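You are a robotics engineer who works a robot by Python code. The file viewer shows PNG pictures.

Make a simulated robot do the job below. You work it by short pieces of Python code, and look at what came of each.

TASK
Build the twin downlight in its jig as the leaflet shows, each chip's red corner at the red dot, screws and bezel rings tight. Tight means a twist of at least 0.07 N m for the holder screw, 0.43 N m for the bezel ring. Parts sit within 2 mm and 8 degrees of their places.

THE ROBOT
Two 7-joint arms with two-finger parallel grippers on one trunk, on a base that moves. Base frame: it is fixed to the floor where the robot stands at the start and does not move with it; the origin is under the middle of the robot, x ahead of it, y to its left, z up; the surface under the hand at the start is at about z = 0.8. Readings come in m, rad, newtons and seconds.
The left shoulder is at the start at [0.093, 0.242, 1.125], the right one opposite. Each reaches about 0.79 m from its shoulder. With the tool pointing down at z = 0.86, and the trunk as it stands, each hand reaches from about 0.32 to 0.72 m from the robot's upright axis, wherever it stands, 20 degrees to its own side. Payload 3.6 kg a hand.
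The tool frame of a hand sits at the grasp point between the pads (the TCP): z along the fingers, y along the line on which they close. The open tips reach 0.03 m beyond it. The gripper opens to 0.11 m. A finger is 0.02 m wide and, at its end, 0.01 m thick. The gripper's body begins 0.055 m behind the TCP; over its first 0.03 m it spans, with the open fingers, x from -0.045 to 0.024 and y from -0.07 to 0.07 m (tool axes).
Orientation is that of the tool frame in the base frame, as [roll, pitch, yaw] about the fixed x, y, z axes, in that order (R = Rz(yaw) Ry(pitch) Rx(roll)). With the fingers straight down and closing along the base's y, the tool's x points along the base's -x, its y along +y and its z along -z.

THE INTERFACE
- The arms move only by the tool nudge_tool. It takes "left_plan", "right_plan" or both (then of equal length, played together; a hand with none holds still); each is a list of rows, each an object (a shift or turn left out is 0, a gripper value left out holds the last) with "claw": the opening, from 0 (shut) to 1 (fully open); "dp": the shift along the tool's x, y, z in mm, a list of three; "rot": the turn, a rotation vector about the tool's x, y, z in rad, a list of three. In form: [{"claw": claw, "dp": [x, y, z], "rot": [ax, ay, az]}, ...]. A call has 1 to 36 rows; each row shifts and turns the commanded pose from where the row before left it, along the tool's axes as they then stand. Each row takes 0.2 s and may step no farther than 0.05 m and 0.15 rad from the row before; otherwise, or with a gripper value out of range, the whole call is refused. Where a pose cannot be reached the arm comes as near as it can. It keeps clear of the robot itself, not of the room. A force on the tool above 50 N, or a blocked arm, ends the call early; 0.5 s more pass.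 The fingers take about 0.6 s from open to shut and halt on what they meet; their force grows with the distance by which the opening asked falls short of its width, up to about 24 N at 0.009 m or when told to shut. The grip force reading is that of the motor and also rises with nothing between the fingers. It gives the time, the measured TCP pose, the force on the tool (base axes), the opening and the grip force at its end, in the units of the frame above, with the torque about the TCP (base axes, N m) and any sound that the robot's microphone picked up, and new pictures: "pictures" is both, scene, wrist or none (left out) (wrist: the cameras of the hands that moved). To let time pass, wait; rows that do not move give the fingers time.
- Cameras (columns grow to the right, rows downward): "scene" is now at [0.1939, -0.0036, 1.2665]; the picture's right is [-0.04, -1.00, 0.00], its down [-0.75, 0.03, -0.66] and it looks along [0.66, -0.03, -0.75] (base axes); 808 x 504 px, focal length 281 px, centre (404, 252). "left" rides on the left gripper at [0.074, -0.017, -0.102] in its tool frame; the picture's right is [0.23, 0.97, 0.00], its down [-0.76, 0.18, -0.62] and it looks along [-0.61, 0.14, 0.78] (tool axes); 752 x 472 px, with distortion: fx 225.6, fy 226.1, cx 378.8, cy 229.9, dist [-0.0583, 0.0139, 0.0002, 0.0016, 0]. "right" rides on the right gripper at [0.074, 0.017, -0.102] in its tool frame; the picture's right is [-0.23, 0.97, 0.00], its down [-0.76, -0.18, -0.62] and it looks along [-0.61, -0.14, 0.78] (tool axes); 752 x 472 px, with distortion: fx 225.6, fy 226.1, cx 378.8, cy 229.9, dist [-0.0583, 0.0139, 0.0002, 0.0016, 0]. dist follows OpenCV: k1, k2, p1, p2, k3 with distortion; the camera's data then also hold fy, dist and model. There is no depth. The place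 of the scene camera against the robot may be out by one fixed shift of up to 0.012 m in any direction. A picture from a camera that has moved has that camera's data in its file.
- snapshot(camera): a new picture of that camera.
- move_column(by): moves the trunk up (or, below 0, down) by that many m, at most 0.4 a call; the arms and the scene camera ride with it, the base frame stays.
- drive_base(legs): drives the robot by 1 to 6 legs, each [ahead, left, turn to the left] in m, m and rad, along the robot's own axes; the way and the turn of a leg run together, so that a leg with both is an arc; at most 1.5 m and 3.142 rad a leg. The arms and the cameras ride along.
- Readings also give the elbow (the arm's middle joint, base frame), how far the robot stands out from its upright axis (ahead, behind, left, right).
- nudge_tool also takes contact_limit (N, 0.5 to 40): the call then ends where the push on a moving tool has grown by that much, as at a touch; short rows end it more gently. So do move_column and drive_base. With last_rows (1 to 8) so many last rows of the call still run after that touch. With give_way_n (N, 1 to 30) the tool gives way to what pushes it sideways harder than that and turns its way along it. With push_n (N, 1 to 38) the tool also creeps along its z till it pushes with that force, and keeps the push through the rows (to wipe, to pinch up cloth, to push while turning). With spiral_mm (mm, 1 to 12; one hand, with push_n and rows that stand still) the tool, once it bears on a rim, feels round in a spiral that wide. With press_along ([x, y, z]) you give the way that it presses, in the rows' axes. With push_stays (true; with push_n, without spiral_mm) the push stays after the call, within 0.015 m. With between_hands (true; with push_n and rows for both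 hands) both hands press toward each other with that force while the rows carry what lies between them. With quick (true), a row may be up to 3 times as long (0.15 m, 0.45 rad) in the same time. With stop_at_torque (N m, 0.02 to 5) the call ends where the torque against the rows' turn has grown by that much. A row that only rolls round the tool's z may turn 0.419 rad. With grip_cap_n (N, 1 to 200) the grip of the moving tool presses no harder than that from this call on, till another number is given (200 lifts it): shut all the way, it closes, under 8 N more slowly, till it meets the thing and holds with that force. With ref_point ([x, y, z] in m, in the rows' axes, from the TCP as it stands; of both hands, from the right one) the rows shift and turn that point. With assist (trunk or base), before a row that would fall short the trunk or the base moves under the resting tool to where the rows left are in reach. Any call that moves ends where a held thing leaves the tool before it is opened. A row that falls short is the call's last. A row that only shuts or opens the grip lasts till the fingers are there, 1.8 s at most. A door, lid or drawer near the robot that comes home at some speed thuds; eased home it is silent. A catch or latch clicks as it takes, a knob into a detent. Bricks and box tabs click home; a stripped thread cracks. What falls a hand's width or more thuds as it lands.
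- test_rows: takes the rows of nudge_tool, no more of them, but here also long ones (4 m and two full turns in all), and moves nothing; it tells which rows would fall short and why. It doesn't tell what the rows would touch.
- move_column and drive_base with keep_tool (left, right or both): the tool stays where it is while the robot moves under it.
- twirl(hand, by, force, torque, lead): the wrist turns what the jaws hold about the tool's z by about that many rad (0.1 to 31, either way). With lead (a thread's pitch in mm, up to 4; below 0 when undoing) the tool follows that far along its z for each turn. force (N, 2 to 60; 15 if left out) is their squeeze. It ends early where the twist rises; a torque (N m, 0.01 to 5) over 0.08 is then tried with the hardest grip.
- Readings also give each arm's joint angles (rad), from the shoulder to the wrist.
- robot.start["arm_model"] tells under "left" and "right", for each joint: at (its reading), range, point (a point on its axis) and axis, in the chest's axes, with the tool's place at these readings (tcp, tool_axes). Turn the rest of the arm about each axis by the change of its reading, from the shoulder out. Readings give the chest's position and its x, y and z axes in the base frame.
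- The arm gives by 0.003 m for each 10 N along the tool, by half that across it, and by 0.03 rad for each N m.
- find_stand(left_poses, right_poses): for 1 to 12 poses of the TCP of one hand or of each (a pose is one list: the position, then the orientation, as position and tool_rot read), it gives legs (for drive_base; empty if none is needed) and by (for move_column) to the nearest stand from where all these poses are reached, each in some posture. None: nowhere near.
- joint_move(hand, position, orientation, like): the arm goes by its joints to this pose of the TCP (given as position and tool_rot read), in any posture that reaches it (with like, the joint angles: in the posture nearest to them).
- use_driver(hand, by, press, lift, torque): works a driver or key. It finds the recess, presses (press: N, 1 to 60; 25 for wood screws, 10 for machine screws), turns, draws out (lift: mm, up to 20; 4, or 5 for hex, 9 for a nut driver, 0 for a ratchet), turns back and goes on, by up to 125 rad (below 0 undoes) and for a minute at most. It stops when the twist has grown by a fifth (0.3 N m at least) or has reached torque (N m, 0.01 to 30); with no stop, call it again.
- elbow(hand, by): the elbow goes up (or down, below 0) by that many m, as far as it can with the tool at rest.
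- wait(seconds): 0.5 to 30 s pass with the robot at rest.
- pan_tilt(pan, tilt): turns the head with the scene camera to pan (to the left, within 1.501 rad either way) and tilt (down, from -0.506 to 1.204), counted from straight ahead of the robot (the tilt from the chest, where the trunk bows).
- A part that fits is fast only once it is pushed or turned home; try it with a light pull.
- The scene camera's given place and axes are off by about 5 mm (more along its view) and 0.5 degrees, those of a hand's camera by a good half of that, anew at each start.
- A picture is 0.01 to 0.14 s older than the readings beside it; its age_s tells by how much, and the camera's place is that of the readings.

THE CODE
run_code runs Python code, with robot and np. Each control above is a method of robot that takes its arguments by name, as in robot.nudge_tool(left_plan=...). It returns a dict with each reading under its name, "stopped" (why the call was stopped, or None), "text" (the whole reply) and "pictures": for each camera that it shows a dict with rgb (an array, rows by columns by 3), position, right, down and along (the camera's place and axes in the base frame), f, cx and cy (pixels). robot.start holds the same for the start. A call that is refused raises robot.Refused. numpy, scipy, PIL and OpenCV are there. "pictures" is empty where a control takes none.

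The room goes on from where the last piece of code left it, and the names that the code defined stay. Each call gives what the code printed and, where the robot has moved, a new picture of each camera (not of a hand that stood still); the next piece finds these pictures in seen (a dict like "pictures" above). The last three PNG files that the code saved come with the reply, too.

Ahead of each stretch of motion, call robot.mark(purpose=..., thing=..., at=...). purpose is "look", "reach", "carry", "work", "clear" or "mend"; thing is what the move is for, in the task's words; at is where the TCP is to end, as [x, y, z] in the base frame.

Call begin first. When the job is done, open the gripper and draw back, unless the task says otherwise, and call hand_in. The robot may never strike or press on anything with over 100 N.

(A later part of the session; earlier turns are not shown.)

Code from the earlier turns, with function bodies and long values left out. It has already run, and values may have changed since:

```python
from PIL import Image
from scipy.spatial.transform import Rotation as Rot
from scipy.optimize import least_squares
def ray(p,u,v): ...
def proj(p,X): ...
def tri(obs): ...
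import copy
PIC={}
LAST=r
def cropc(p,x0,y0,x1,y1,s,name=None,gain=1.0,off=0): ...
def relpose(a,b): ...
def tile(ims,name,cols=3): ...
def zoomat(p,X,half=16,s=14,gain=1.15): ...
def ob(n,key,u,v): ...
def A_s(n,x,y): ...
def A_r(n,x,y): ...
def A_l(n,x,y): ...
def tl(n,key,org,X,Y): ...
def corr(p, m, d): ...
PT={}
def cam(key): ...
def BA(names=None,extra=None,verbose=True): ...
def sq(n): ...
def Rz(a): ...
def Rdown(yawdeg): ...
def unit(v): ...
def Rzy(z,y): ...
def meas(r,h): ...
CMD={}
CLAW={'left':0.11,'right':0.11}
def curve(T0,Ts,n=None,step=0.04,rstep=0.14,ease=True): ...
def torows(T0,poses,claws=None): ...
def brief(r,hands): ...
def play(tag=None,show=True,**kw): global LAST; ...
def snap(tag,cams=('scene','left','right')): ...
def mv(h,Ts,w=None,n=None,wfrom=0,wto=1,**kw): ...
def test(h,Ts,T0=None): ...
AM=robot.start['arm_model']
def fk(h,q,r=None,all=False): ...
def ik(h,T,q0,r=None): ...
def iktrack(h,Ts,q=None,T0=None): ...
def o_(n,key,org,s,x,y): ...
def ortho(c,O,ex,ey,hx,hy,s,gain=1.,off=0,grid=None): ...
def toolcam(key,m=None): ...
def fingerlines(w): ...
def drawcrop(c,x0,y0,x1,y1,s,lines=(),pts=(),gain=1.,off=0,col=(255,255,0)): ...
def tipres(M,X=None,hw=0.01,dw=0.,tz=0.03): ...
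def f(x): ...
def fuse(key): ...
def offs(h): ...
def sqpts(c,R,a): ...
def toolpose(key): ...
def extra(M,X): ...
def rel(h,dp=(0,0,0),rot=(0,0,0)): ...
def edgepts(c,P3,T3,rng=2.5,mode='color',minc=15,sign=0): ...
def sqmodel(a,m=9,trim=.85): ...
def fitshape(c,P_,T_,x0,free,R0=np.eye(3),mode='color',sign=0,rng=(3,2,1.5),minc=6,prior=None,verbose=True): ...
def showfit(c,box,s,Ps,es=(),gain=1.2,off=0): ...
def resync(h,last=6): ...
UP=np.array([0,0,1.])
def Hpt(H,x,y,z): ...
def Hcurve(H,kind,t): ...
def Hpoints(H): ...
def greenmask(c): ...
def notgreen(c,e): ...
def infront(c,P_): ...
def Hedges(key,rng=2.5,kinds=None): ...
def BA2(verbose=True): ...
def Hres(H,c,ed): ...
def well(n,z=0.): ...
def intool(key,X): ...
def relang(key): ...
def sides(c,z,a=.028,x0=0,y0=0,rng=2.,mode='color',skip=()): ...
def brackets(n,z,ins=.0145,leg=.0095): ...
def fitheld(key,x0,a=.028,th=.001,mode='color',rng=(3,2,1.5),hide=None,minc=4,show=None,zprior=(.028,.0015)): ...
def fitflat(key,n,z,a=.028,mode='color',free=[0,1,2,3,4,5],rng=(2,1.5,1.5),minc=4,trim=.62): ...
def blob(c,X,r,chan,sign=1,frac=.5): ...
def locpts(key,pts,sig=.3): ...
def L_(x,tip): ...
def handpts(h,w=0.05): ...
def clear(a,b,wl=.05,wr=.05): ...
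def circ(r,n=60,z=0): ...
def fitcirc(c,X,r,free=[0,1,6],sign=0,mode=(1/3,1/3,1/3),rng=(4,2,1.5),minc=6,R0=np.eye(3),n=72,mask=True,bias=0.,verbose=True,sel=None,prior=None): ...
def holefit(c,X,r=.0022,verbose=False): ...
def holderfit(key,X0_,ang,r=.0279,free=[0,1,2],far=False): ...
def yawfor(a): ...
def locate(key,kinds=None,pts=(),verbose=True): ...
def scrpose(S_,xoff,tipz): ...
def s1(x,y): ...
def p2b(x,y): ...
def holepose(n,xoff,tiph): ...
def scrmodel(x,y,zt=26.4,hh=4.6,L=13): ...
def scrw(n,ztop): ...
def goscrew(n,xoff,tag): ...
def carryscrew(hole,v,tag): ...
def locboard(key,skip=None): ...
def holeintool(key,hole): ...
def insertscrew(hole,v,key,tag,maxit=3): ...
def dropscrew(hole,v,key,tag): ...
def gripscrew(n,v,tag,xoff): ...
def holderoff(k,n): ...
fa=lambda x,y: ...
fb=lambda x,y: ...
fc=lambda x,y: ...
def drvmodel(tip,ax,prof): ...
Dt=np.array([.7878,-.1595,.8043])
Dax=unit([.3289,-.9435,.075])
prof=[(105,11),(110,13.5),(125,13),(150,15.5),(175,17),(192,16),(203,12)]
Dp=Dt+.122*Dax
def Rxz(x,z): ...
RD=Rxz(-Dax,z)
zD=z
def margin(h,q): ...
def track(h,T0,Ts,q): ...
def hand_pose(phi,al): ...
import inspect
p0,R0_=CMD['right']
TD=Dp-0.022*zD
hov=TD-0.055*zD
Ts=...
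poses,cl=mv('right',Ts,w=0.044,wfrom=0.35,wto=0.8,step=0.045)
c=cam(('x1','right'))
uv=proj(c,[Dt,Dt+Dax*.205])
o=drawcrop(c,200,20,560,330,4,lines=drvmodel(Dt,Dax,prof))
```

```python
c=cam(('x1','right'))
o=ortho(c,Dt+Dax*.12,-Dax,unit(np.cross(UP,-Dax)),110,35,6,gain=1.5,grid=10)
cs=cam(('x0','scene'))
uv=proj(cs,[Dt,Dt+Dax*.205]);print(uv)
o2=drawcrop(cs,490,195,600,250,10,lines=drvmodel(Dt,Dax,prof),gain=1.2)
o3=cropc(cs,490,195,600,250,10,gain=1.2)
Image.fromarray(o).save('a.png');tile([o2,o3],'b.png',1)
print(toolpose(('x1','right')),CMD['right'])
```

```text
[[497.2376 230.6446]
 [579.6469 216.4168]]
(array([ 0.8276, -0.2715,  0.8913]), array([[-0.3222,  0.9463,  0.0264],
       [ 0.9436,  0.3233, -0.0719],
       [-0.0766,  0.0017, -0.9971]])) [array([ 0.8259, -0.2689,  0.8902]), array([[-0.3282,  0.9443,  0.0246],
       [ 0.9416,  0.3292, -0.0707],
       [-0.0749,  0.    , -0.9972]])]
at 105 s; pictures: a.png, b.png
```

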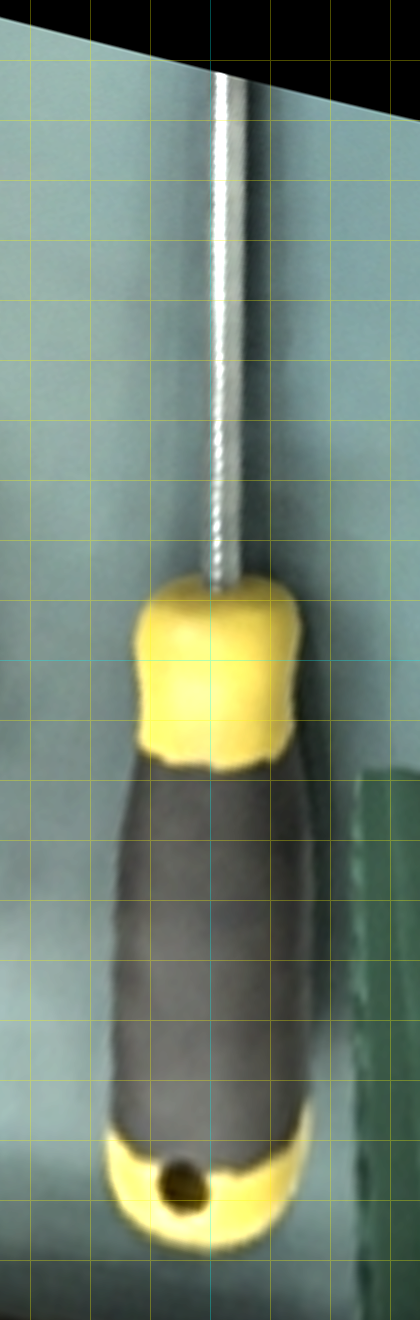

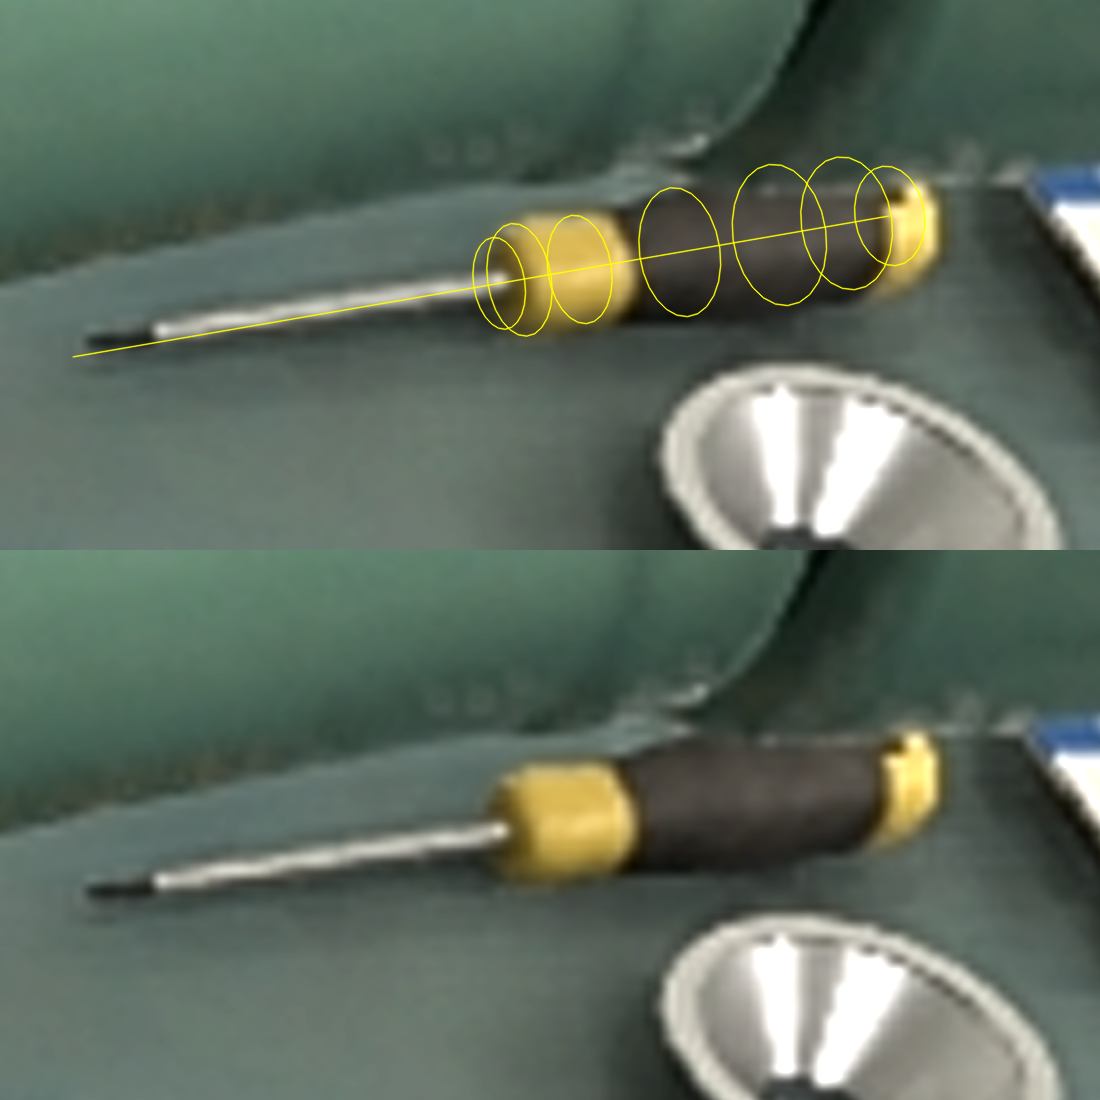

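```python
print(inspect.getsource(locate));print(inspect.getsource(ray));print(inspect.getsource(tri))
try: locate(('x1','scene'))
except Exception as e: print('e',e)
cs=cam(('x1','scene'));c=cam(('x1','right'))
o2=cropc(cs,490,195,600,250,10,gain=1.2)
o3=cropc(c,310,0,430,260,5,gain=1.3)
Image.fromarray(o2).save('a.png');Image.fromarray(o3).save('b.png')
```

```text
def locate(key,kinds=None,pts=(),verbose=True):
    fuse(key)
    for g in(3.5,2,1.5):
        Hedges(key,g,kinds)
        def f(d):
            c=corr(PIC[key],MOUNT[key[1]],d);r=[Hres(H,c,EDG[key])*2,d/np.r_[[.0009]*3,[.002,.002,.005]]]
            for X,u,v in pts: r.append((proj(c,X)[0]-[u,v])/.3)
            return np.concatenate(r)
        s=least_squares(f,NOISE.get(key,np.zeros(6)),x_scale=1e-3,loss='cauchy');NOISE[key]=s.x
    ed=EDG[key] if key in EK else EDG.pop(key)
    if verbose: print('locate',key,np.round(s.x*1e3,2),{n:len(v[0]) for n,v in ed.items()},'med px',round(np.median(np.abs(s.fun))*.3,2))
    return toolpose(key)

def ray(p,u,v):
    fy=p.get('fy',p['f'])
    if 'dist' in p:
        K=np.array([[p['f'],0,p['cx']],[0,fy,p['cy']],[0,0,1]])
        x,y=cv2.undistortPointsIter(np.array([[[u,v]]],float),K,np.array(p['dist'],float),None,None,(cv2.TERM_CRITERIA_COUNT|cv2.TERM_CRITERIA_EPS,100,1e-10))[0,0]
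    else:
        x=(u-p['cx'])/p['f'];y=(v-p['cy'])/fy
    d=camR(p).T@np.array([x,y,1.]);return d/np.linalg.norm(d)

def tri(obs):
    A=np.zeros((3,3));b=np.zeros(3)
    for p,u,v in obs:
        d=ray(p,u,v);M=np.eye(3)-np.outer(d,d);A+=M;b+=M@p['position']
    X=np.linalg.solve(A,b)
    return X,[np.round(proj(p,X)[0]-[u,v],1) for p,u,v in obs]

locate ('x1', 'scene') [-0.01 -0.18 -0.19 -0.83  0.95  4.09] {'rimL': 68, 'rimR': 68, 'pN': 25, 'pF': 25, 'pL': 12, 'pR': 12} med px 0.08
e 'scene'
at 105 s; pictures: a.png, b.png
```

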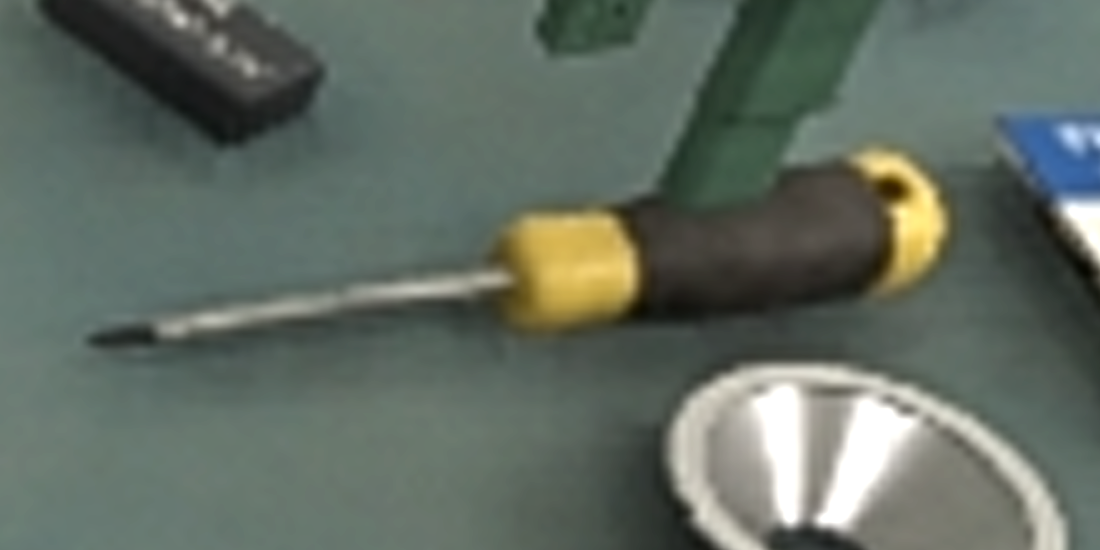

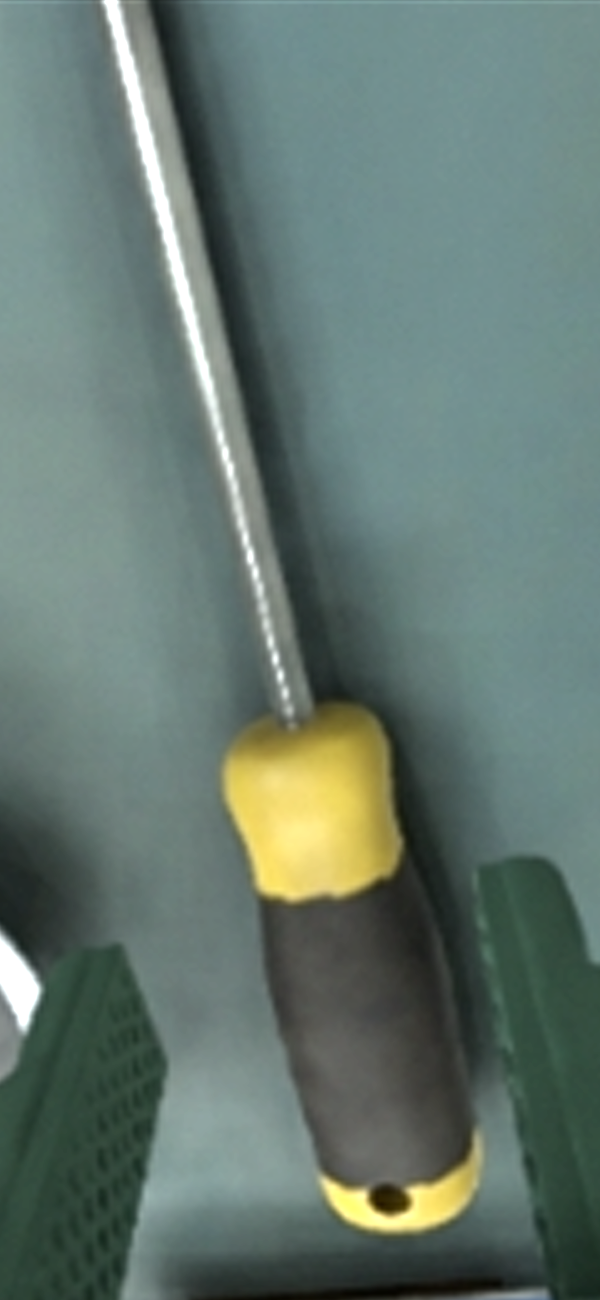

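```python
def planeof(c,uvs):
    D=np.array([ray(c,*uv) for uv in uvs]);n=np.linalg.svd(D)[2][-1];return n,n@c['position']
def line2(c1,uv1,c2,uv2):
    n1,d1=planeof(c1,uv1);n2,d2=planeof(c2,uv2);ax=unit(np.cross(n1,n2))
    p=np.linalg.lstsq(np.array([n1,n2]),[d1,d2],rcond=None)[0];return p,ax
def online(p,ax,c,u,v):
    d=ray(c,u,v);t=np.linalg.lstsq(np.c_[ax,-d],c['position']-p,rcond=None)[0];return p+ax*t[0]
S_=lambda x,y:(490+x/10,195+y/10);R__=lambda x,y:(310+x/5,y/5)
p,ax=line2(cs,[S_(88,342),S_(510,278),S_(575,270),S_(880,223)],c,[R__(126,0),R__(295,715),R__(308,775),R__(398,1160)])
if ax@Dax<0: ax=-ax
tip=online(p,ax,cs,*S_(88,342));print(tip,ax)
for nm,cc,uv in[('junction s',cs,S_(512,278)),('junction r',c,R__(296,718))]: print(nm,(online(p,ax,cc,*uv)-tip)@ax)
print('hole',tri([(cs,*S_(888,188)),(c,*R__(390,1199))]))
print('junction',tri([(cs,*S_(512,278)),(c,*R__(296,718))]))
```

```text
[ 0.7926 -0.1613  0.8035] [ 0.3061 -0.9491  0.0737]
junction s 0.10336080439013168
junction r 0.10424707889307283
hole (array([ 0.8493, -0.3421,  0.832 ]), [array([ 0.7, -0.4]), array([-0.2, -1.8])])
junction (array([ 0.8248, -0.26  ,  0.8109]), [array([ 0.2, -0. ]), array([ 0.1, -0.5])])
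at 105 s; pictures: none, as the robot has not moved
```

```python
Dt0,Dax0=Dt.copy(),Dax.copy()
Dt=tip.copy();Dax=ax.copy();Dp=Dt+.121*Dax
zD=unit(-UP+Dax*(Dax@UP));RD=Rxz(-Dax,zD);TD=Dp-0.023*zD
print(TD,zD)
robot.mark(purpose='reach',thing='screwdriver',at=[float(x) for x in TD])
poses,cl=mv('right',[(TD-0.02*zD+[0,0.001,0],RD),(TD+[0,0.001,0],RD)],n=4,w=0.040)
r=play('x2',right=(poses,cl))
fuse(('x2','right'));c=cam(('x2','right'))
prof=[(104,9),(110,13.3),(130,12.5),(150,15.5),(175,16),(190,16),(203,10)]
o=drawcrop(c,200,20,560,330,4,lines=drvmodel(Dt,Dax,prof));Image.fromarray(o).save('a.png')
print(intool(('x2','right'),Dp))
```

```text
[ 0.8292 -0.2746  0.8353] [ 0.0226 -0.0702 -0.9973]
t 106.7 stopped: None
right pos [ 0.8307 -0.2756  0.8334] err mm [ 1.5 -2.  -1.9] rot err [-0.001   0.0024 -0.002 ] F [-0.4, -0.2, 0.1] T [0.0, 0.0, 0.03] w 0.0401 g 0.1 q [1.689, 0.454, -1.888, 0.576, -1.852, 1.569, -2.018]
  > right joints allow a turn about the tool's z of: [5.061, -0.873]
[ 0.5513 -0.5978 21.7312]
at 107 s; pictures: scene, right, a.png
```

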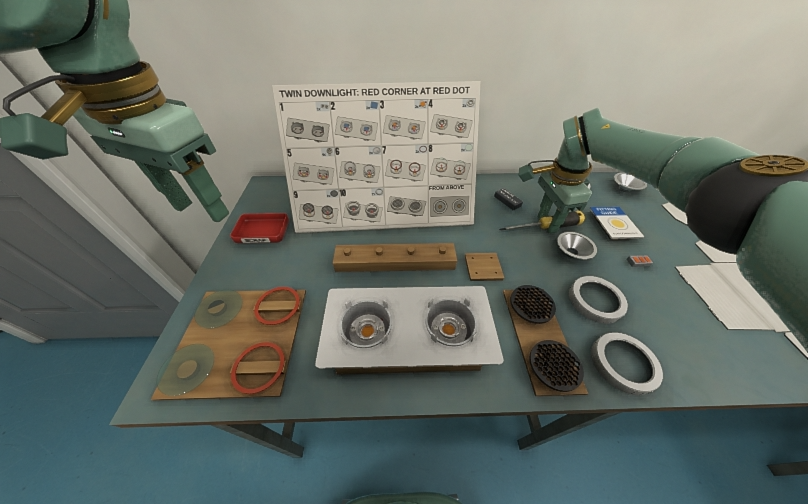

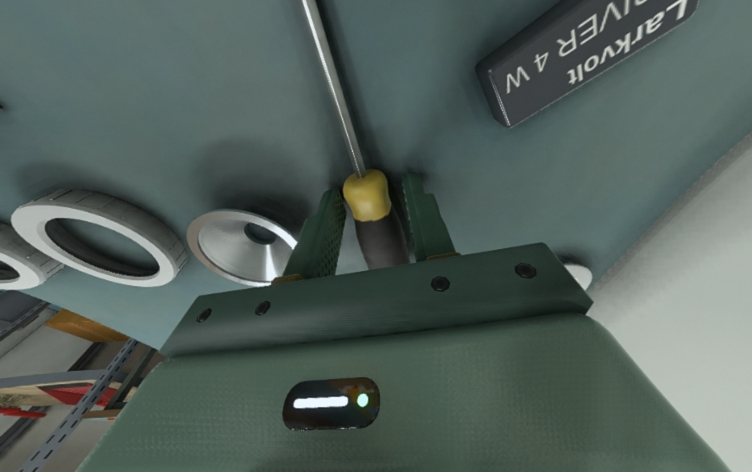

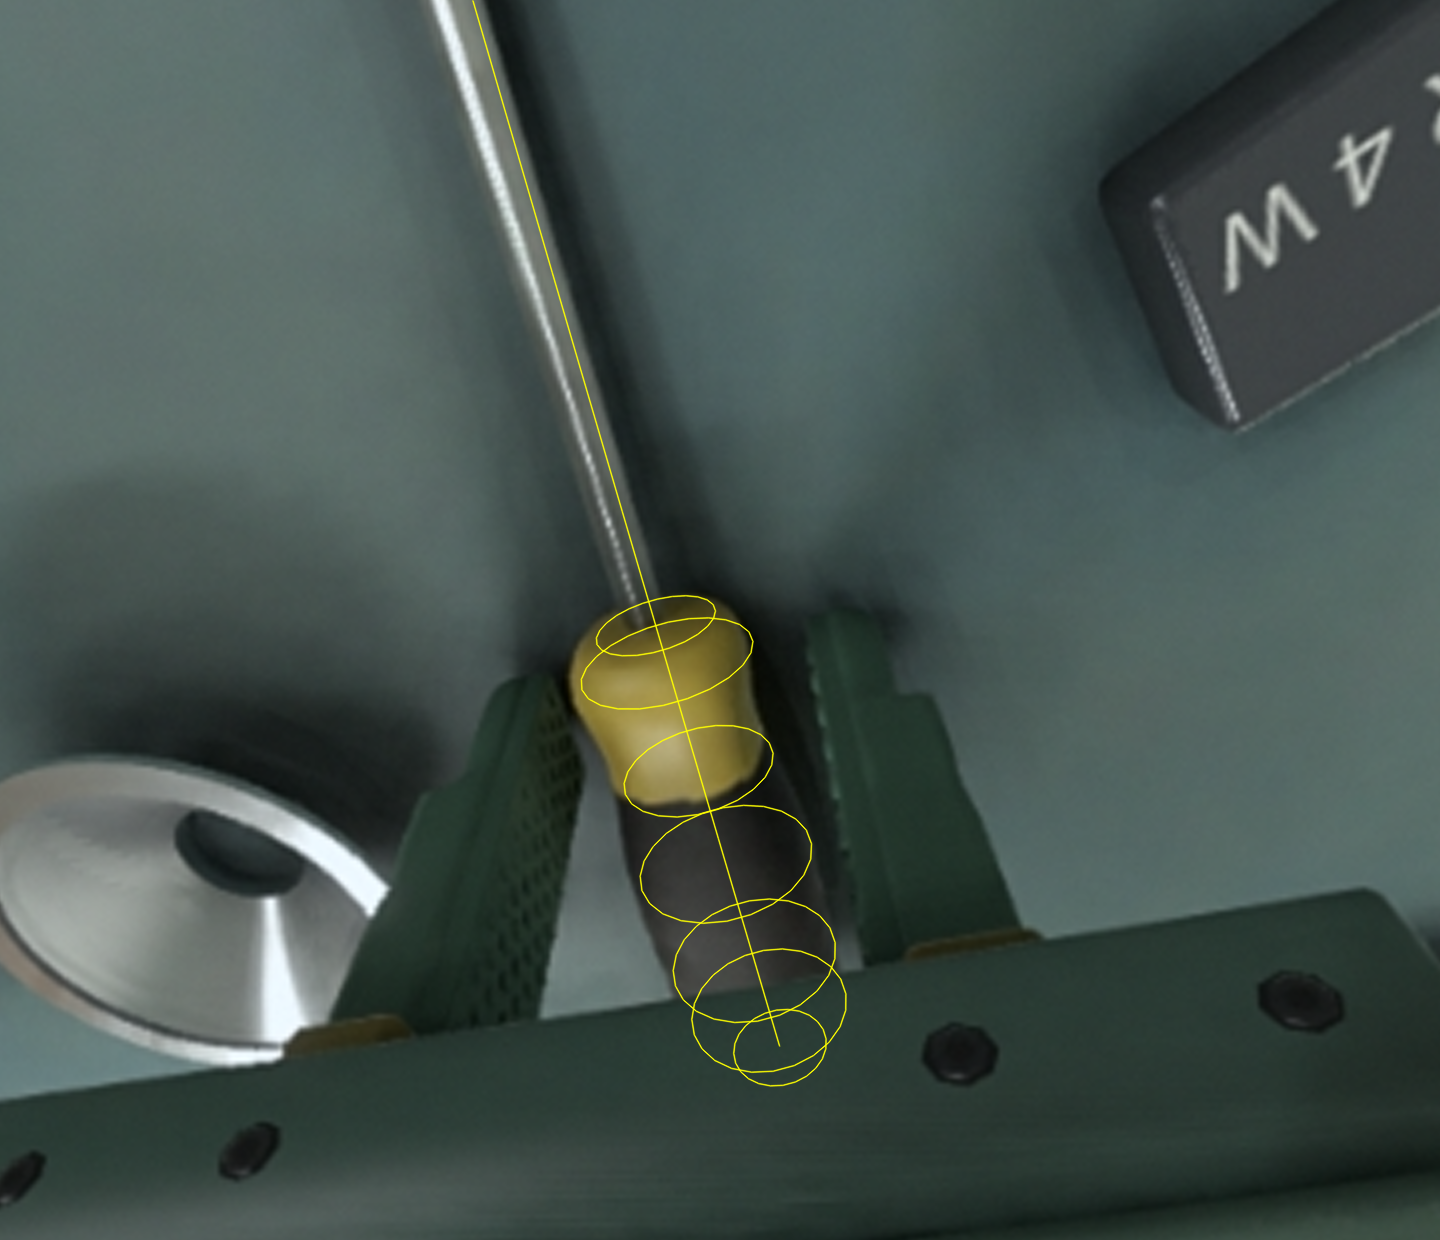

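```python
T=rel('right',(0,-1.0,-0.5))
r=play('x3',right=([T,T],[0.0,None]))
fuse(('x3','right'));c=cam(('x3','right'))
o=drawcrop(c,200,20,560,330,4,lines=drvmodel(Dt,Dax,prof));Image.fromarray(o).save('a.png')
```

```text
t 107.3 stopped: None
right pos [ 0.8289 -0.2763  0.8361] err mm [ 0.7 -2.4  0.3] rot err [-0.0041  0.0024 -0.0021] F [-0.1, 0.5, 0.6] T [-0.05, 0.01, 0.0] w 0.0264 g 24.1 q [1.693, 0.461, -1.89, 0.59, -1.854, 1.569, -2.009]
  > right joints allow a turn about the tool's z of: [5.061, -0.873]
at 107 s; pictures: scene, right, a.png
```

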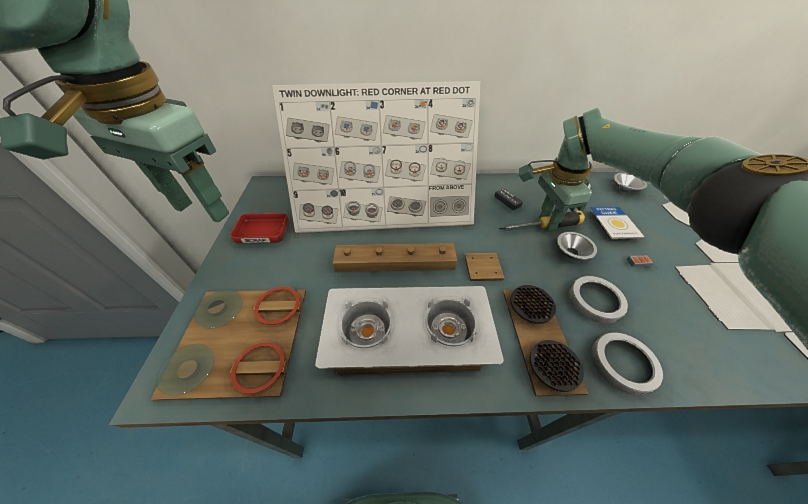

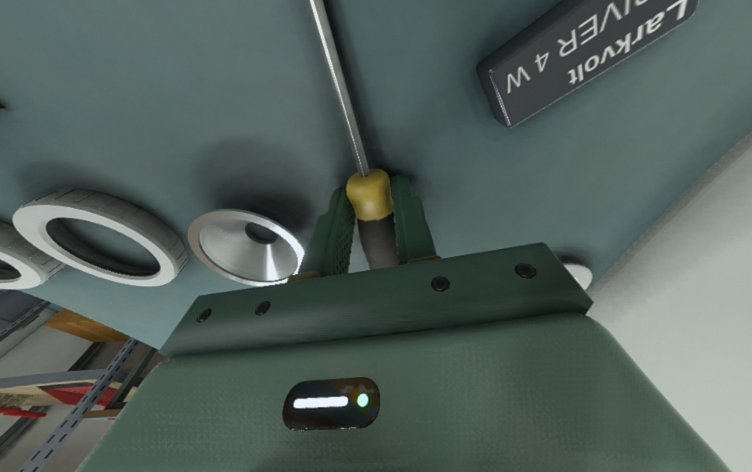

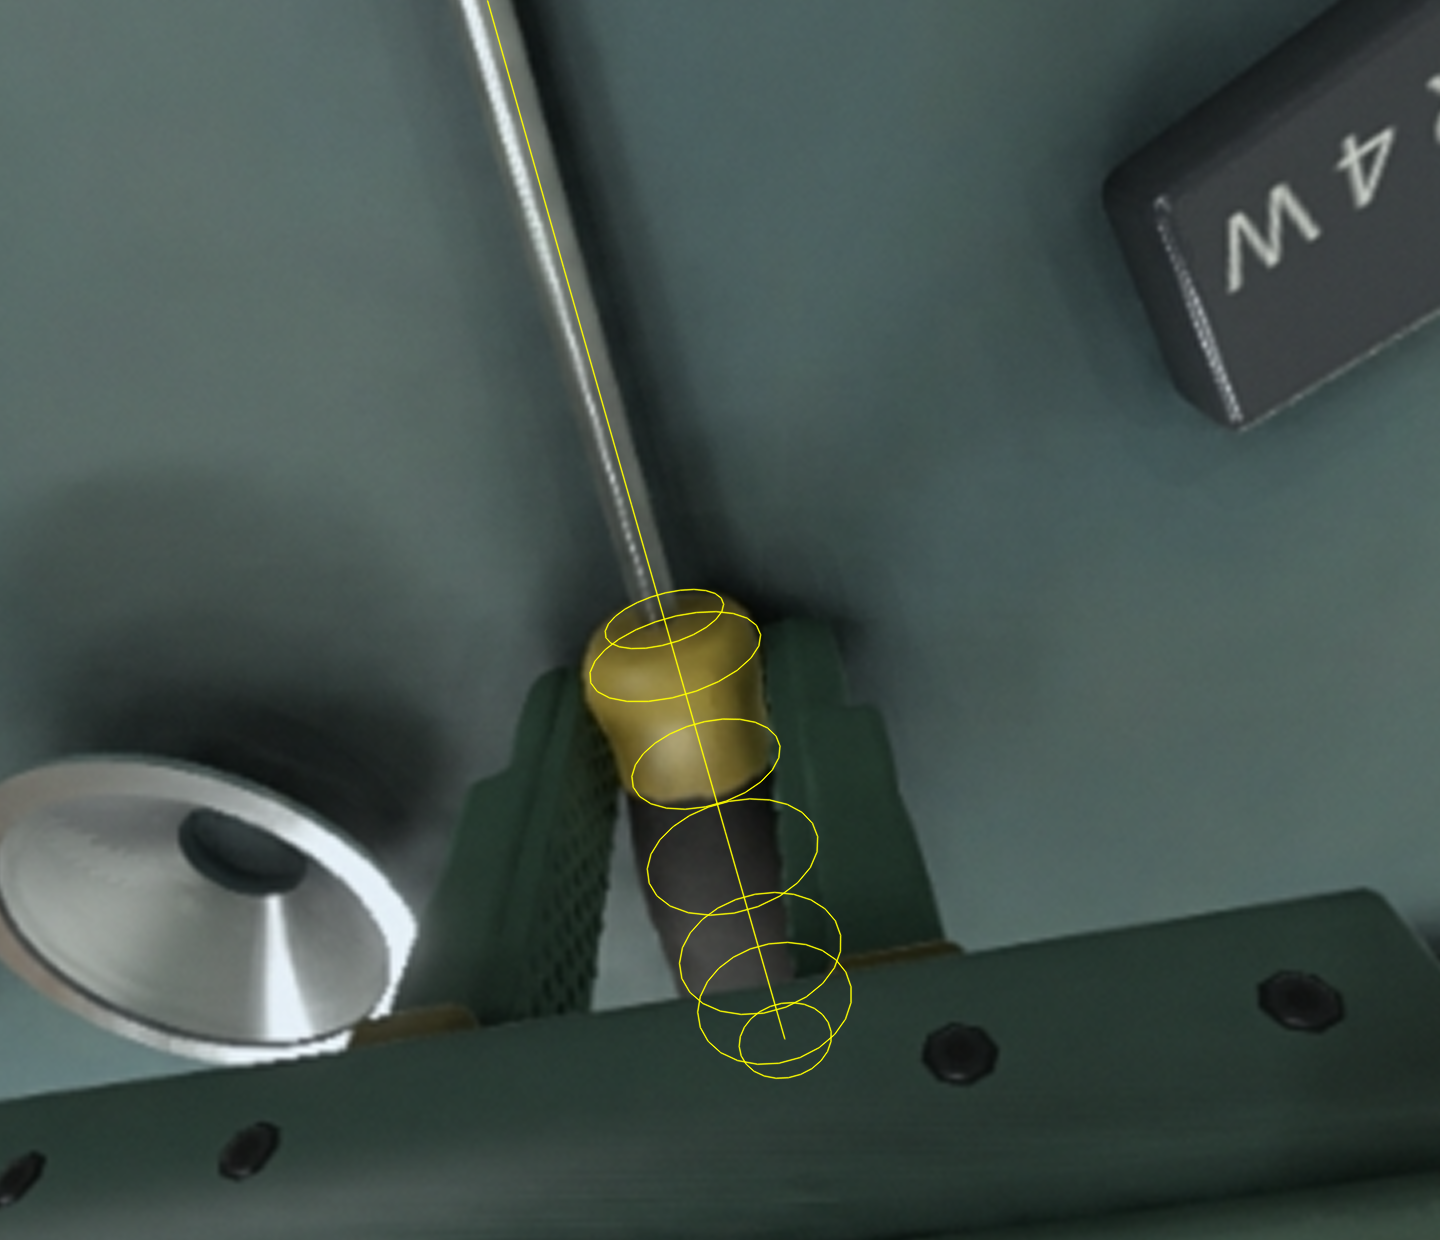

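```python
TPICK=copy.deepcopy(CMD['right']);PICKM=toolpose(('x3','right'))
RH,rear=hand_pose(65,50)
for PH in [np.array([0.62,0.02,1.0]),np.array([0.62,0.02,1.02]),np.array([0.60,0.02,1.02]),np.array([0.62,0.05,1.02])]:
    Ts=[(TPICK[0]+[0,0,0.04],TPICK[1]),(np.array([0.76,-0.24,0.94]),TPICK[1]),(np.array([0.66,-0.12,1.0]),hand_pose(-5,15)[0]),(PH,RH)]
    q,e,m=track('right',CMD['right'],Ts,np.array(LAST['right_joint angles']));print(PH,np.round(q,2),round(e,3),round(m,2),'elbow',fk('right',q,all=True)[1][3])
    G=PH+0.0225*RH[:,2]+0.054*rear
    RL=Rxz(np.cross(UP,[np.cos(np.radians(65)),np.sin(np.radians(65)),0]),-rear)
    TsL=[(G+0.08*rear,RL),(G,RL)]
    q,e,m=track('left',CMD['left'],TsL,np.array(LAST['left_joint angles']));print('  L',G,np.round(q,2),round(e,3),round(m,2),'elbow',fk('left',q,all=True)[1][3])
print(np.array(AM['right']['range']).T,np.array(AM['left']['range']).T)
```

```text
[0.62 0.02 1.  ] [ 1.97  0.71 -1.8   2.09 -2.24  0.76 -2.61] 0.0 0.38 elbow [ 0.5245 -0.3959  1.1672]
  L [0.642  0.0671 1.0269] [ 1.59  0.15 -0.97  1.02  2.61 -2.25  1.11] 0.0 0.02 elbow [0.4423 0.2905 1.0833]
[0.62 0.02 1.02] [ 1.99  0.72 -1.77  2.08 -2.17  0.79 -2.66] 0.0 0.34 elbow [ 0.5226 -0.3973  1.175 ]
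  L [0.642  0.0671 1.0469] [ 1.53  0.06 -0.71  1.    2.61 -2.56  1.36] 0.026 0.02 elbow [0.4462 0.2666 1.0712]
[0.6  0.02 1.02] [ 2.01  0.72 -1.77  2.16 -2.24  0.82 -2.58] 0.0 0.33 elbow [ 0.5214 -0.3987  1.1776]
  L [0.622  0.0671 1.0469] [ 1.51  0.13 -0.78  1.15  2.64 -2.45  1.37] 0.046 0.02 elbow [0.4394 0.2886 1.0634]
[0.62 0.05 1.02] [ 1.98  0.62 -1.76  2.03 -2.21  0.81 -2.61] 0.0 0.39 elbow [ 0.534  -0.3684  1.1762]
  L [0.642  0.0971 1.0469] [ 1.54  0.13 -0.74  1.01  2.69 -2.58  1.34] 0.091 0.02 elbow [0.4417 0.2878 1.0744]
[[-1.1519 -0.4014 -2.5656  0.0349 -2.8623 -2.8623 -3.002 ]
 [ 2.9671  2.5656  2.5656  2.5133  2.8623  2.8623  3.002 ]] [[-1.1519 -0.4014 -2.5656  0.0349 -2.8623 -2.8623 -3.002 ]
 [ 2.9671  2.5656  2.5656  2.5133  2.8623  2.8623  3.002 ]]
at 107 s; pictures: none, as the robot has not moved
```

```python
import time as _t
t0=_t.time();res=[]
qR0=np.array(LAST['right_joint angles']);qL0=np.array(LAST['left_joint angles'])
def ikm(h,T,q0):
    lo,hi=np.array(AM[h]['range']).T
    def f(q):
        p,R=fk(h,q);return np.r_[(p-T[0])*20,Rot.from_matrix(R@T[1].T).as_rotvec()*4,0.01*(q-q0),0.15*np.maximum(0,0.5-np.minimum(q-lo,hi-q))]
    s=least_squares(f,np.clip(q0,lo+.03,hi-.03),bounds=(lo+.02,hi-.02),max_nfev=40);return s.x,np.linalg.norm(s.fun[:6])
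qRs=np.array([1.97,0.71,-1.8,2.09,-2.24,0.76,-2.61])
for phi in(65,80,95):
  for al in(35,50):
    for PH in([0.56,-0.02,1.02],[0.62,0.02,1.0],[0.56,0.06,1.02],[0.50,0.0,1.03]):
        PH=np.array(PH);RH,rear=hand_pose(phi,al)
        qR,eR=ikm('right',(PH,RH),qRs)
        G=PH+0.0225*RH[:,2]+0.054*rear
        RL=Rxz(np.cross(UP,[np.cos(np.radians(phi)),np.sin(np.radians(phi)),0]),-rear)
        q1,e1=ikm('left',(G+0.075*rear,RL),qL0);q2,e2=ikm('left',(G,RL),q1)
        print(phi,al,PH,'R',round(eR,2),round(margin('right',qR),2),np.round(qR,1),'L',round(max(e1,e2),2),round(margin('left',q1),2),round(margin('left',q2),2),np.round(q1,1))
print(_t.time()-t0)
```

```text
65 35 [ 0.56 -0.02  1.02] R 0.0 0.27 [ 2.4  0.7 -2.1  2.2 -1.8  0.8 -2.6] L 0.0 0.02 0.25 [ 1.5  0.2 -0.7  1.1  2.8 -2.4  1.3]
65 35 [0.62 0.02 1.  ] R 0.0 0.21 [ 2.3  0.5 -2.1  2.  -1.7  0.7 -2.8] L 0.06 0.02 0.2 [ 1.6  0.  -0.6  0.5  2.8 -2.8  1.3]
65 35 [0.56 0.06 1.02] R 0.0 0.45 [ 2.4  0.4 -2.   2.1 -1.8  0.8 -2.5] L 0.49 0.02 0.06 [ 1.4  0.4 -0.7  1.2  2.8 -2.4  1.3]
65 35 [0.5  0.   1.03] R 0.0 0.13 [ 2.2  0.6 -1.8  2.4 -2.1  1.1 -2.5] L 0.11 0.02 0.21 [ 1.4  0.4 -0.7  1.5  2.8 -2.2  1.4]
65 50 [ 0.56 -0.02  1.02] R 0.0 0.15 [ 2.1  0.9 -1.8  2.4 -2.3  0.8 -2.5] L 0.0 0.07 0.29 [ 1.7  0.2 -0.9  1.2  2.8 -2.4  1.4]
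65 50 [0.62 0.02 1.  ] R 0.0 0.43 [ 2.1  0.7 -1.9  2.1 -2.2  0.7 -2.5] L 0.01 0.04 0.29 [ 1.7  0.1 -0.9  0.8  2.8 -2.5  1.2]
65 50 [0.56 0.06 1.02] R 0.0 0.31 [ 2.1  0.6 -1.9  2.2 -2.4  0.8 -2.3] L 0.28 0.02 0.14 [ 1.7  0.4 -0.9  1.3  2.8 -2.4  1.3]
65 50 [0.5  0.   1.03] R 0.11 0.02 [ 2.1  0.8 -1.7  2.5 -2.4  1.  -2.3] L 0.02 0.02 0.24 [ 1.7  0.4 -1.   1.6  2.8 -2.2  1.4]
80 35 [ 0.56 -0.02  1.02] R 0.25 0.02 [ 2.5  0.6 -2.2  2.2 -1.6  0.6 -3. ] L 0.0 0.29 0.51 [ 1.3  0.3 -0.6  1.6  2.6 -2.1  1.5]
80 35 [0.62 0.02 1.  ] R 0.47 0.02 [ 2.4  0.5 -2.2  2.  -1.6  0.5 -3. ] L 0.0 0.27 0.48 [ 1.4  0.2 -0.5  1.2  2.6 -2.4  1.4]
80 35 [0.56 0.06 1.02] R 0.06 0.02 [ 2.3  0.4 -2.   2.  -1.6  0.7 -3. ] L 0.0 0.1 0.32 [ 1.3  0.5 -0.6  1.5  2.8 -2.2  1.4]
80 35 [0.5  0.   1.03] R 0.0 0.18 [ 2.5  0.6 -2.1  2.3 -1.6  0.7 -2.8] L 0.0 0.22 0.45 [ 1.3  0.6 -0.6  1.8  2.6 -1.9  1.5]
80 50 [ 0.56 -0.02  1.02] R 0.01 0.03 [ 2.4  0.8 -2.2  2.3 -1.7  0.4 -3. ] L 0.0 0.28 0.49 [ 1.6  0.4 -0.8  1.5  2.6 -2.1  1.6]
80 50 [0.62 0.02 1.  ] R 0.19 0.02 [ 2.3  0.6 -2.2  2.  -1.6  0.2 -3. ] L 0.0 0.28 0.5 [ 1.6  0.3 -0.7  1.2  2.6 -2.4  1.5]
80 50 [0.56 0.06 1.02] R 0.0 0.4 [ 2.3  0.5 -2.1  2.1 -1.9  0.3 -2.6] L 0.0 0.12 0.34 [ 1.6  0.5 -0.9  1.5  2.7 -2.2  1.5]
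80 50 [0.5  0.   1.03] R 0.0 0.09 [ 2.3  0.8 -2.   2.4 -2.1  0.5 -2.5] L 0.0 0.2 0.43 [ 1.6  0.6 -0.9  1.8  2.7 -2.   1.6]
95 35 [ 0.56 -0.02  1.02] R 0.93 0.02 [ 2.6  0.5 -2.4  2.3 -1.6  0.3 -3. ] L 0.0 0.48 0.62 [ 1.4  0.7 -0.9  1.9  2.4 -1.4  1.4]
95 35 [0.62 0.02 1.  ] R 1.14 0.02 [ 2.5  0.4 -2.4  2.  -1.6  0.2 -3. ] L 0.0 0.47 0.67 [ 1.3  0.5 -0.7  1.6  2.4 -1.8  1.4]
95 35 [0.56 0.06 1.02] R 0.78 0.02 [ 2.4  0.4 -2.2  2.1 -1.6  0.5 -3. ] L 0.0 0.35 0.57 [ 1.2  0.7 -0.5  1.8  2.5 -1.9  1.5]
95 35 [0.5  0.   1.03] R 0.53 0.02 [ 2.5  0.6 -2.2  2.3 -1.6  0.5 -3. ] L 0.0 0.4 0.37 [ 1.3  0.8 -0.7  2.1  2.4 -1.5  1.6]
95 50 [ 0.56 -0.02  1.02] R 0.03 0.02 [ 2.6  0.6 -2.5  2.1 -2.8 -0.4 -1.5] L 0.0 0.46 0.67 [ 1.6  0.5 -1.   1.8  2.4 -1.8  1.7]
95 50 [0.62 0.02 1.  ] R 0.0 0.02 [ 2.5  0.4 -2.5  1.8 -2.6 -0.5 -1.6] L 0.0 0.46 0.66 [ 1.5  0.5 -0.9  1.5  2.4 -2.   1.6]
95 50 [0.56 0.06 1.02] R 0.52 0.02 [ 2.3  0.5 -2.2  2.1 -1.6  0.2 -3. ] L 0.0 0.31 0.54 [ 1.6  0.7 -0.8  1.8  2.5 -1.9  1.7]
95 50 [0.5  0.   1.03] R 0.0 0.04 [ 2.7  0.5 -2.5  2.3 -2.5 -0.2 -1.8] L 0.0 0.38 0.42 [ 1.7  0.7 -1.   2.   2.5 -1.7  1.8]
11.020253896713257
at 107 s; pictures: none, as the robot has not moved
```

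```python
res=[]
for phi in(70,75):
  for al in(45,55):
    for PH in([0.58,0.02,0.99],[0.60,0.0,0.98],[0.60,0.04,0.99],[0.56,0.03,1.02],[0.58,0.03,1.01]):
        PH=np.array(PH);RH,rear=hand_pose(phi,al)
        qR,eR=ikm('right',(PH,RH),qRs)
        G=PH+0.0225*RH[:,2]+0.054*rear
        RL=Rxz(np.cross(UP,[np.cos(np.radians(phi)),np.sin(np.radians(phi)),0]),-rear)
        q1,e1=ikm('left',(G+0.055*rear,RL),qL0);q2,e2=ikm('left',(G,RL),q1)
        print(phi,al,PH,'R',round(eR,2),round(margin('right',qR),2),np.round(qR,1),'L',round(max(e1,e2),2),round(margin('left',q1),2),round(margin('left',q2),2),np.round(q1,1),'tip',np.round(G-.175*rear,3))
print(Hpt(0.06,0.12,0.03) if True else 0, {k:PT[k] for k in PT if k.startswith(('plate','blk'))})
```

```text
70 45 [0.58 0.02 0.99] R 0.0 0.35 [ 2.2  0.6 -2.1  2.2 -2.1  0.6 -2.5] L 0.0 0.18 0.34 [ 1.5  0.3 -0.8  1.3  2.7 -2.3  1.3] tip [ 0.556 -0.045  0.889]
70 45 [0.6  0.   0.98] R 0.0 0.39 [ 2.2  0.7 -2.1  2.1 -2.   0.5 -2.6] L 0.0 0.26 0.42 [ 1.5  0.2 -0.7  1.1  2.6 -2.4  1.3] tip [ 0.576 -0.065  0.879]
70 45 [0.6  0.04 0.99] R 0.0 0.46 [ 2.2  0.5 -2.1  2.1 -2.   0.5 -2.5] L 0.0 0.14 0.31 [ 1.5  0.3 -0.8  1.1  2.7 -2.4  1.3] tip [ 0.576 -0.025  0.889]
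70 45 [0.56 0.03 1.02] R 0.0 0.31 [ 2.2  0.6 -2.   2.2 -2.1  0.7 -2.5] L 0.0 0.09 0.25 [ 1.5  0.4 -0.8  1.4  2.8 -2.3  1.4] tip [ 0.536 -0.035  0.919]
70 45 [0.58 0.03 1.01] R 0.0 0.37 [ 2.3  0.6 -2.1  2.1 -2.   0.6 -2.5] L 0.0 0.11 0.27 [ 1.5  0.3 -0.8  1.2  2.7 -2.4  1.4] tip [ 0.556 -0.035  0.909]
70 55 [0.58 0.02 0.99] R 0.0 0.29 [ 1.9  0.8 -1.8  2.2 -2.4  0.7 -2.5] L 0.0 0.21 0.37 [ 1.6  0.3 -0.9  1.3  2.7 -2.3  1.4] tip [ 0.563 -0.028  0.878]
70 55 [0.6  0.   0.98] R 0.0 0.34 [ 2.   0.8 -1.9  2.2 -2.3  0.5 -2.5] L 0.0 0.29 0.44 [ 1.6  0.2 -0.9  1.2  2.6 -2.4  1.4] tip [ 0.583 -0.048  0.868]
70 55 [0.6  0.04 0.99] R 0.0 0.4 [ 1.9  0.7 -1.8  2.1 -2.4  0.6 -2.5] L 0.0 0.19 0.35 [ 1.6  0.3 -0.9  1.2  2.7 -2.4  1.3] tip [ 0.583 -0.008  0.878]
70 55 [0.56 0.03 1.02] R 0.0 0.24 [ 1.9  0.7 -1.7  2.3 -2.4  0.8 -2.5] L 0.0 0.11 0.27 [ 1.7  0.4 -1.   1.4  2.7 -2.3  1.4] tip [ 0.543 -0.018  0.908]
70 55 [0.58 0.03 1.01] R 0.0 0.31 [ 1.9  0.7 -1.8  2.2 -2.4  0.7 -2.5] L 0.0 0.14 0.3 [ 1.7  0.3 -0.9  1.3  2.7 -2.3  1.4] tip [ 0.563 -0.018  0.898]
75 45 [0.58 0.02 0.99] R 0.0 0.37 [ 2.3  0.6 -2.2  2.1 -1.9  0.4 -2.6] L 0.0 0.26 0.41 [ 1.4  0.3 -0.7  1.4  2.6 -2.2  1.4] tip [ 0.562 -0.047  0.889]
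75 45 [0.6  0.   0.98] R 0.01 0.2 [ 2.3  0.6 -2.2  2.1 -1.8  0.4 -2.8] L 0.0 0.33 0.49 [ 1.4  0.2 -0.7  1.3  2.5 -2.3  1.4] tip [ 0.582 -0.067  0.879]
75 45 [0.6  0.04 0.99] R 0.01 0.29 [ 2.3  0.5 -2.2  2.  -1.8  0.4 -2.7] L 0.0 0.22 0.38 [ 1.5  0.3 -0.7  1.2  2.6 -2.3  1.4] tip [ 0.582 -0.027  0.889]
75 45 [0.56 0.03 1.02] R 0.0 0.34 [ 2.4  0.6 -2.1  2.2 -1.9  0.5 -2.6] L 0.0 0.17 0.32 [ 1.5  0.4 -0.8  1.5  2.7 -2.2  1.4] tip [ 0.542 -0.037  0.919]
75 45 [0.58 0.03 1.01] R 0.0 0.32 [ 2.3  0.6 -2.2  2.1 -1.8  0.4 -2.7] L 0.0 0.19 0.35 [ 1.5  0.4 -0.8  1.4  2.7 -2.3  1.4] tip [ 0.562 -0.037  0.909]
75 55 [0.58 0.02 0.99] R 0.0 0.33 [ 2.1  0.7 -2.   2.2 -2.3  0.5 -2.5] L 0.0 0.27 0.43 [ 1.6  0.3 -0.9  1.4  2.6 -2.2  1.5] tip [ 0.567 -0.029  0.878]
75 55 [0.6  0.   0.98] R 0.0 0.38 [ 2.1  0.8 -2.1  2.1 -2.2  0.3 -2.5] L 0.0 0.34 0.5 [ 1.5  0.2 -0.8  1.3  2.5 -2.3  1.5] tip [ 0.587 -0.049  0.868]
75 55 [0.6  0.04 0.99] R 0.0 0.44 [ 2.1  0.7 -2.   2.1 -2.2  0.4 -2.5] L 0.0 0.25 0.4 [ 1.6  0.3 -0.9  1.3  2.6 -2.3  1.4] tip [ 0.587 -0.009  0.878]
75 55 [0.56 0.03 1.02] R 0.0 0.27 [ 2.1  0.7 -1.9  2.2 -2.2  0.6 -2.5] L 0.0 0.17 0.33 [ 1.7  0.4 -1.   1.5  2.7 -2.2  1.5] tip [ 0.547 -0.019  0.908]
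75 55 [0.58 0.03 1.01] R 0.0 0.34 [ 2.1  0.7 -2.   2.2 -2.2  0.5 -2.5] L 0.0 0.21 0.36 [ 1.6  0.4 -0.9  1.4  2.7 -2.3  1.5] tip [ 0.567 -0.019  0.898]
Traceback (most recent call last):
  File "code99", line 11, in <module>
    print(Hpt(0.06,0.12,0.03) if True else 0, {k:PT[k] for k in PT if k.startswith(('plate','blk'))})
          ~~~^^^^^^^^^^^^^^^^
TypeError: Hpt() missing 1 required positional argument: 'z'
at 107 s; pictures: none, as the robot has not moved
```

```python
PHI,AL=72,50
PH=np.array([0.595,0.01,0.995]);RH,rear=hand_pose(PHI,AL)
G=PH+0.0225*RH[:,2]+0.054*rear
RL=Rxz(np.cross(UP,[np.cos(np.radians(PHI)),np.sin(np.radians(PHI)),0]),-rear)
TsR=[(TPICK[0]+[-0.002,0,0.035],TPICK[1]),(np.array([0.78,-0.25,0.935]),hand_pose(-62,4)[0]),(np.array([0.68,-0.14,0.995]),hand_pose(-10,14)[0]),(np.array([0.615,-0.03,1.0]),hand_pose(45,36)[0]),(PH,RH)]
pr,_=mv('right',TsR,step=0.045)
print(len(pr));print(np.round([np.r_[p,p+R@[0.121,0,0.0225],p+R@[-0.083,0,0.0225]] for p,R in pr],3))
pl,_=mv('left',[(np.array([0.59,0.19,1.075]),Rot.from_matrix([CMD['left'][1],RL]).mean().as_matrix()),(G+0.07*rear,RL)],n=12)
pl=[tuple(CMD['left'])]*(len(pr)-len(pl))+pl
print(clear(pl,pr,.052,.027))
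print(robot.test_rows(left_plan=torows(CMD['left'],pl),right_plan=torows(CMD['right'],pr))['text'])
```

```text
22
[[ 0.827 -0.274  0.864  0.79  -0.161  0.833  0.853 -0.354  0.848]
 [ 0.81  -0.267  0.904  0.765 -0.157  0.873  0.842 -0.345  0.888]
 [ 0.781 -0.251  0.934  0.726 -0.145  0.903  0.821 -0.326  0.917]
 [ 0.763 -0.237  0.949  0.695 -0.139  0.915  0.812 -0.306  0.934]
 [ 0.746 -0.221  0.962  0.667 -0.134  0.925  0.804 -0.283  0.949]
 [ 0.73  -0.205  0.973  0.641 -0.129  0.933  0.796 -0.259  0.962]
 [ 0.716 -0.188  0.982  0.619 -0.126  0.939  0.788 -0.233  0.973]
 [ 0.703 -0.171  0.988  0.599 -0.123  0.943  0.781 -0.207  0.982]
 [ 0.69  -0.155  0.993  0.582 -0.121  0.944  0.773 -0.18   0.989]
 [ 0.679 -0.139  0.995  0.569 -0.12   0.944  0.764 -0.153  0.994]
 [ 0.669 -0.124  0.996  0.56  -0.118  0.939  0.755 -0.127  0.999]
 [ 0.659 -0.108  0.997  0.553 -0.115  0.935  0.744 -0.101  1.004]
 [ 0.65  -0.093  0.998  0.548 -0.111  0.931  0.733 -0.076  1.01 ]
 [ 0.641 -0.078  0.999  0.546 -0.108  0.926  0.721 -0.051  1.015]
 [ 0.633 -0.063  0.999  0.546 -0.103  0.922  0.708 -0.027  1.02 ]
 [ 0.625 -0.05   1.     0.548 -0.098  0.917  0.694 -0.004  1.024]
 [ 0.619 -0.037  1.     0.552 -0.093  0.913  0.68   0.016  1.028]
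 [ 0.612 -0.025  1.     0.557 -0.086  0.908  0.666  0.034  1.033]
 [ 0.607 -0.014  0.999  0.562 -0.076  0.903  0.652  0.049  1.037]
 [ 0.602 -0.004  0.998  0.567 -0.065  0.897  0.638  0.062  1.04 ]
 [ 0.597  0.006  0.996  0.573 -0.054  0.891  0.624  0.073  1.043]
 [ 0.595  0.01   0.995  0.576 -0.048  0.888  0.617  0.077  1.044]]
[456 433 403 373 346 324 306 294 286 279 254 231 205 177 156 135 111  95  86  80  69  62]
every row is in reach
at 107 s; pictures: scene
```

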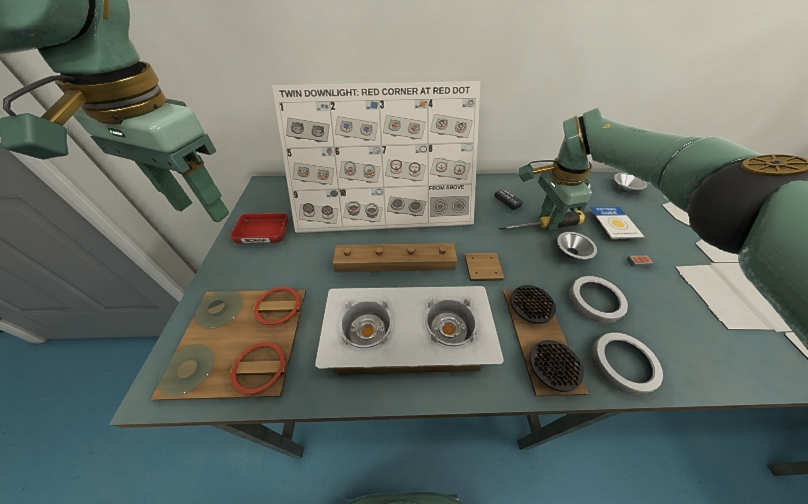

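```python
print(clear([(G,RL)],[(PH,RH)],.052,.027))
robot.mark(purpose='carry',thing='screwdriver',at=[float(x) for x in PH])
r=play('x4',left=(pl,None),right=(pr,None))
for h in('left','right'): fuse(('x4',h))
pR,RR=toolpose(('x4','right'))
tipE=pR+RR@[0.1215,0,0.0225];axE=-RR[:,0]
ims=[]
c=cam(('x4','left'));ims.append(drawcrop(c,250,60,500,300,4,lines=drvmodel(tipE,axE,prof),gain=1.2))
c=cam(('x4','right'));ims.append(drawcrop(c,250,0,500,280,4,lines=drvmodel(tipE,axE,prof),gain=1.2))
tile(ims,'a.png',2)
c=cam(('x4','scene'));u,v=proj(c,tipE+axE*.11)[0].astype(int);Image.fromarray(drawcrop(c,u-90,v-90,u+90,v+70,6,lines=drvmodel(tipE,axE,prof),gain=1.2)).save('b.png')
```

```text
[14]
t 112.9 stopped: None
left pos [0.6255 0.101  1.0761] err mm [ 0.5 -1.2  0.6] rot err [ 0.0002 -0.0043 -0.0024] F [-0.3, 0.0, -0.3] T [0.0, 0.02, 0.0] w 0.0522 g 0.0 q [1.843, 0.393, -1.356, 1.216, 2.815, -1.904, 1.002]
right pos [0.5954 0.0104 0.993 ] err mm [ 0.4  0.4 -2. ] rot err [ 0.0007 -0.0054 -0.0119] F [-0.2, -0.2, -1.6] T [0.02, 0.01, 0.01] w 0.0262 g 23.5 q [1.948, 0.773, -1.799, 2.155, -2.152, 0.712, -2.749]
  > left joints allow a turn about the tool's z of: [4.712, -2.094]
  > right joints allow a turn about the tool's z of: [6.283, -1.571]
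at 113 s; pictures: scene, right, left, a.png, b.png
```

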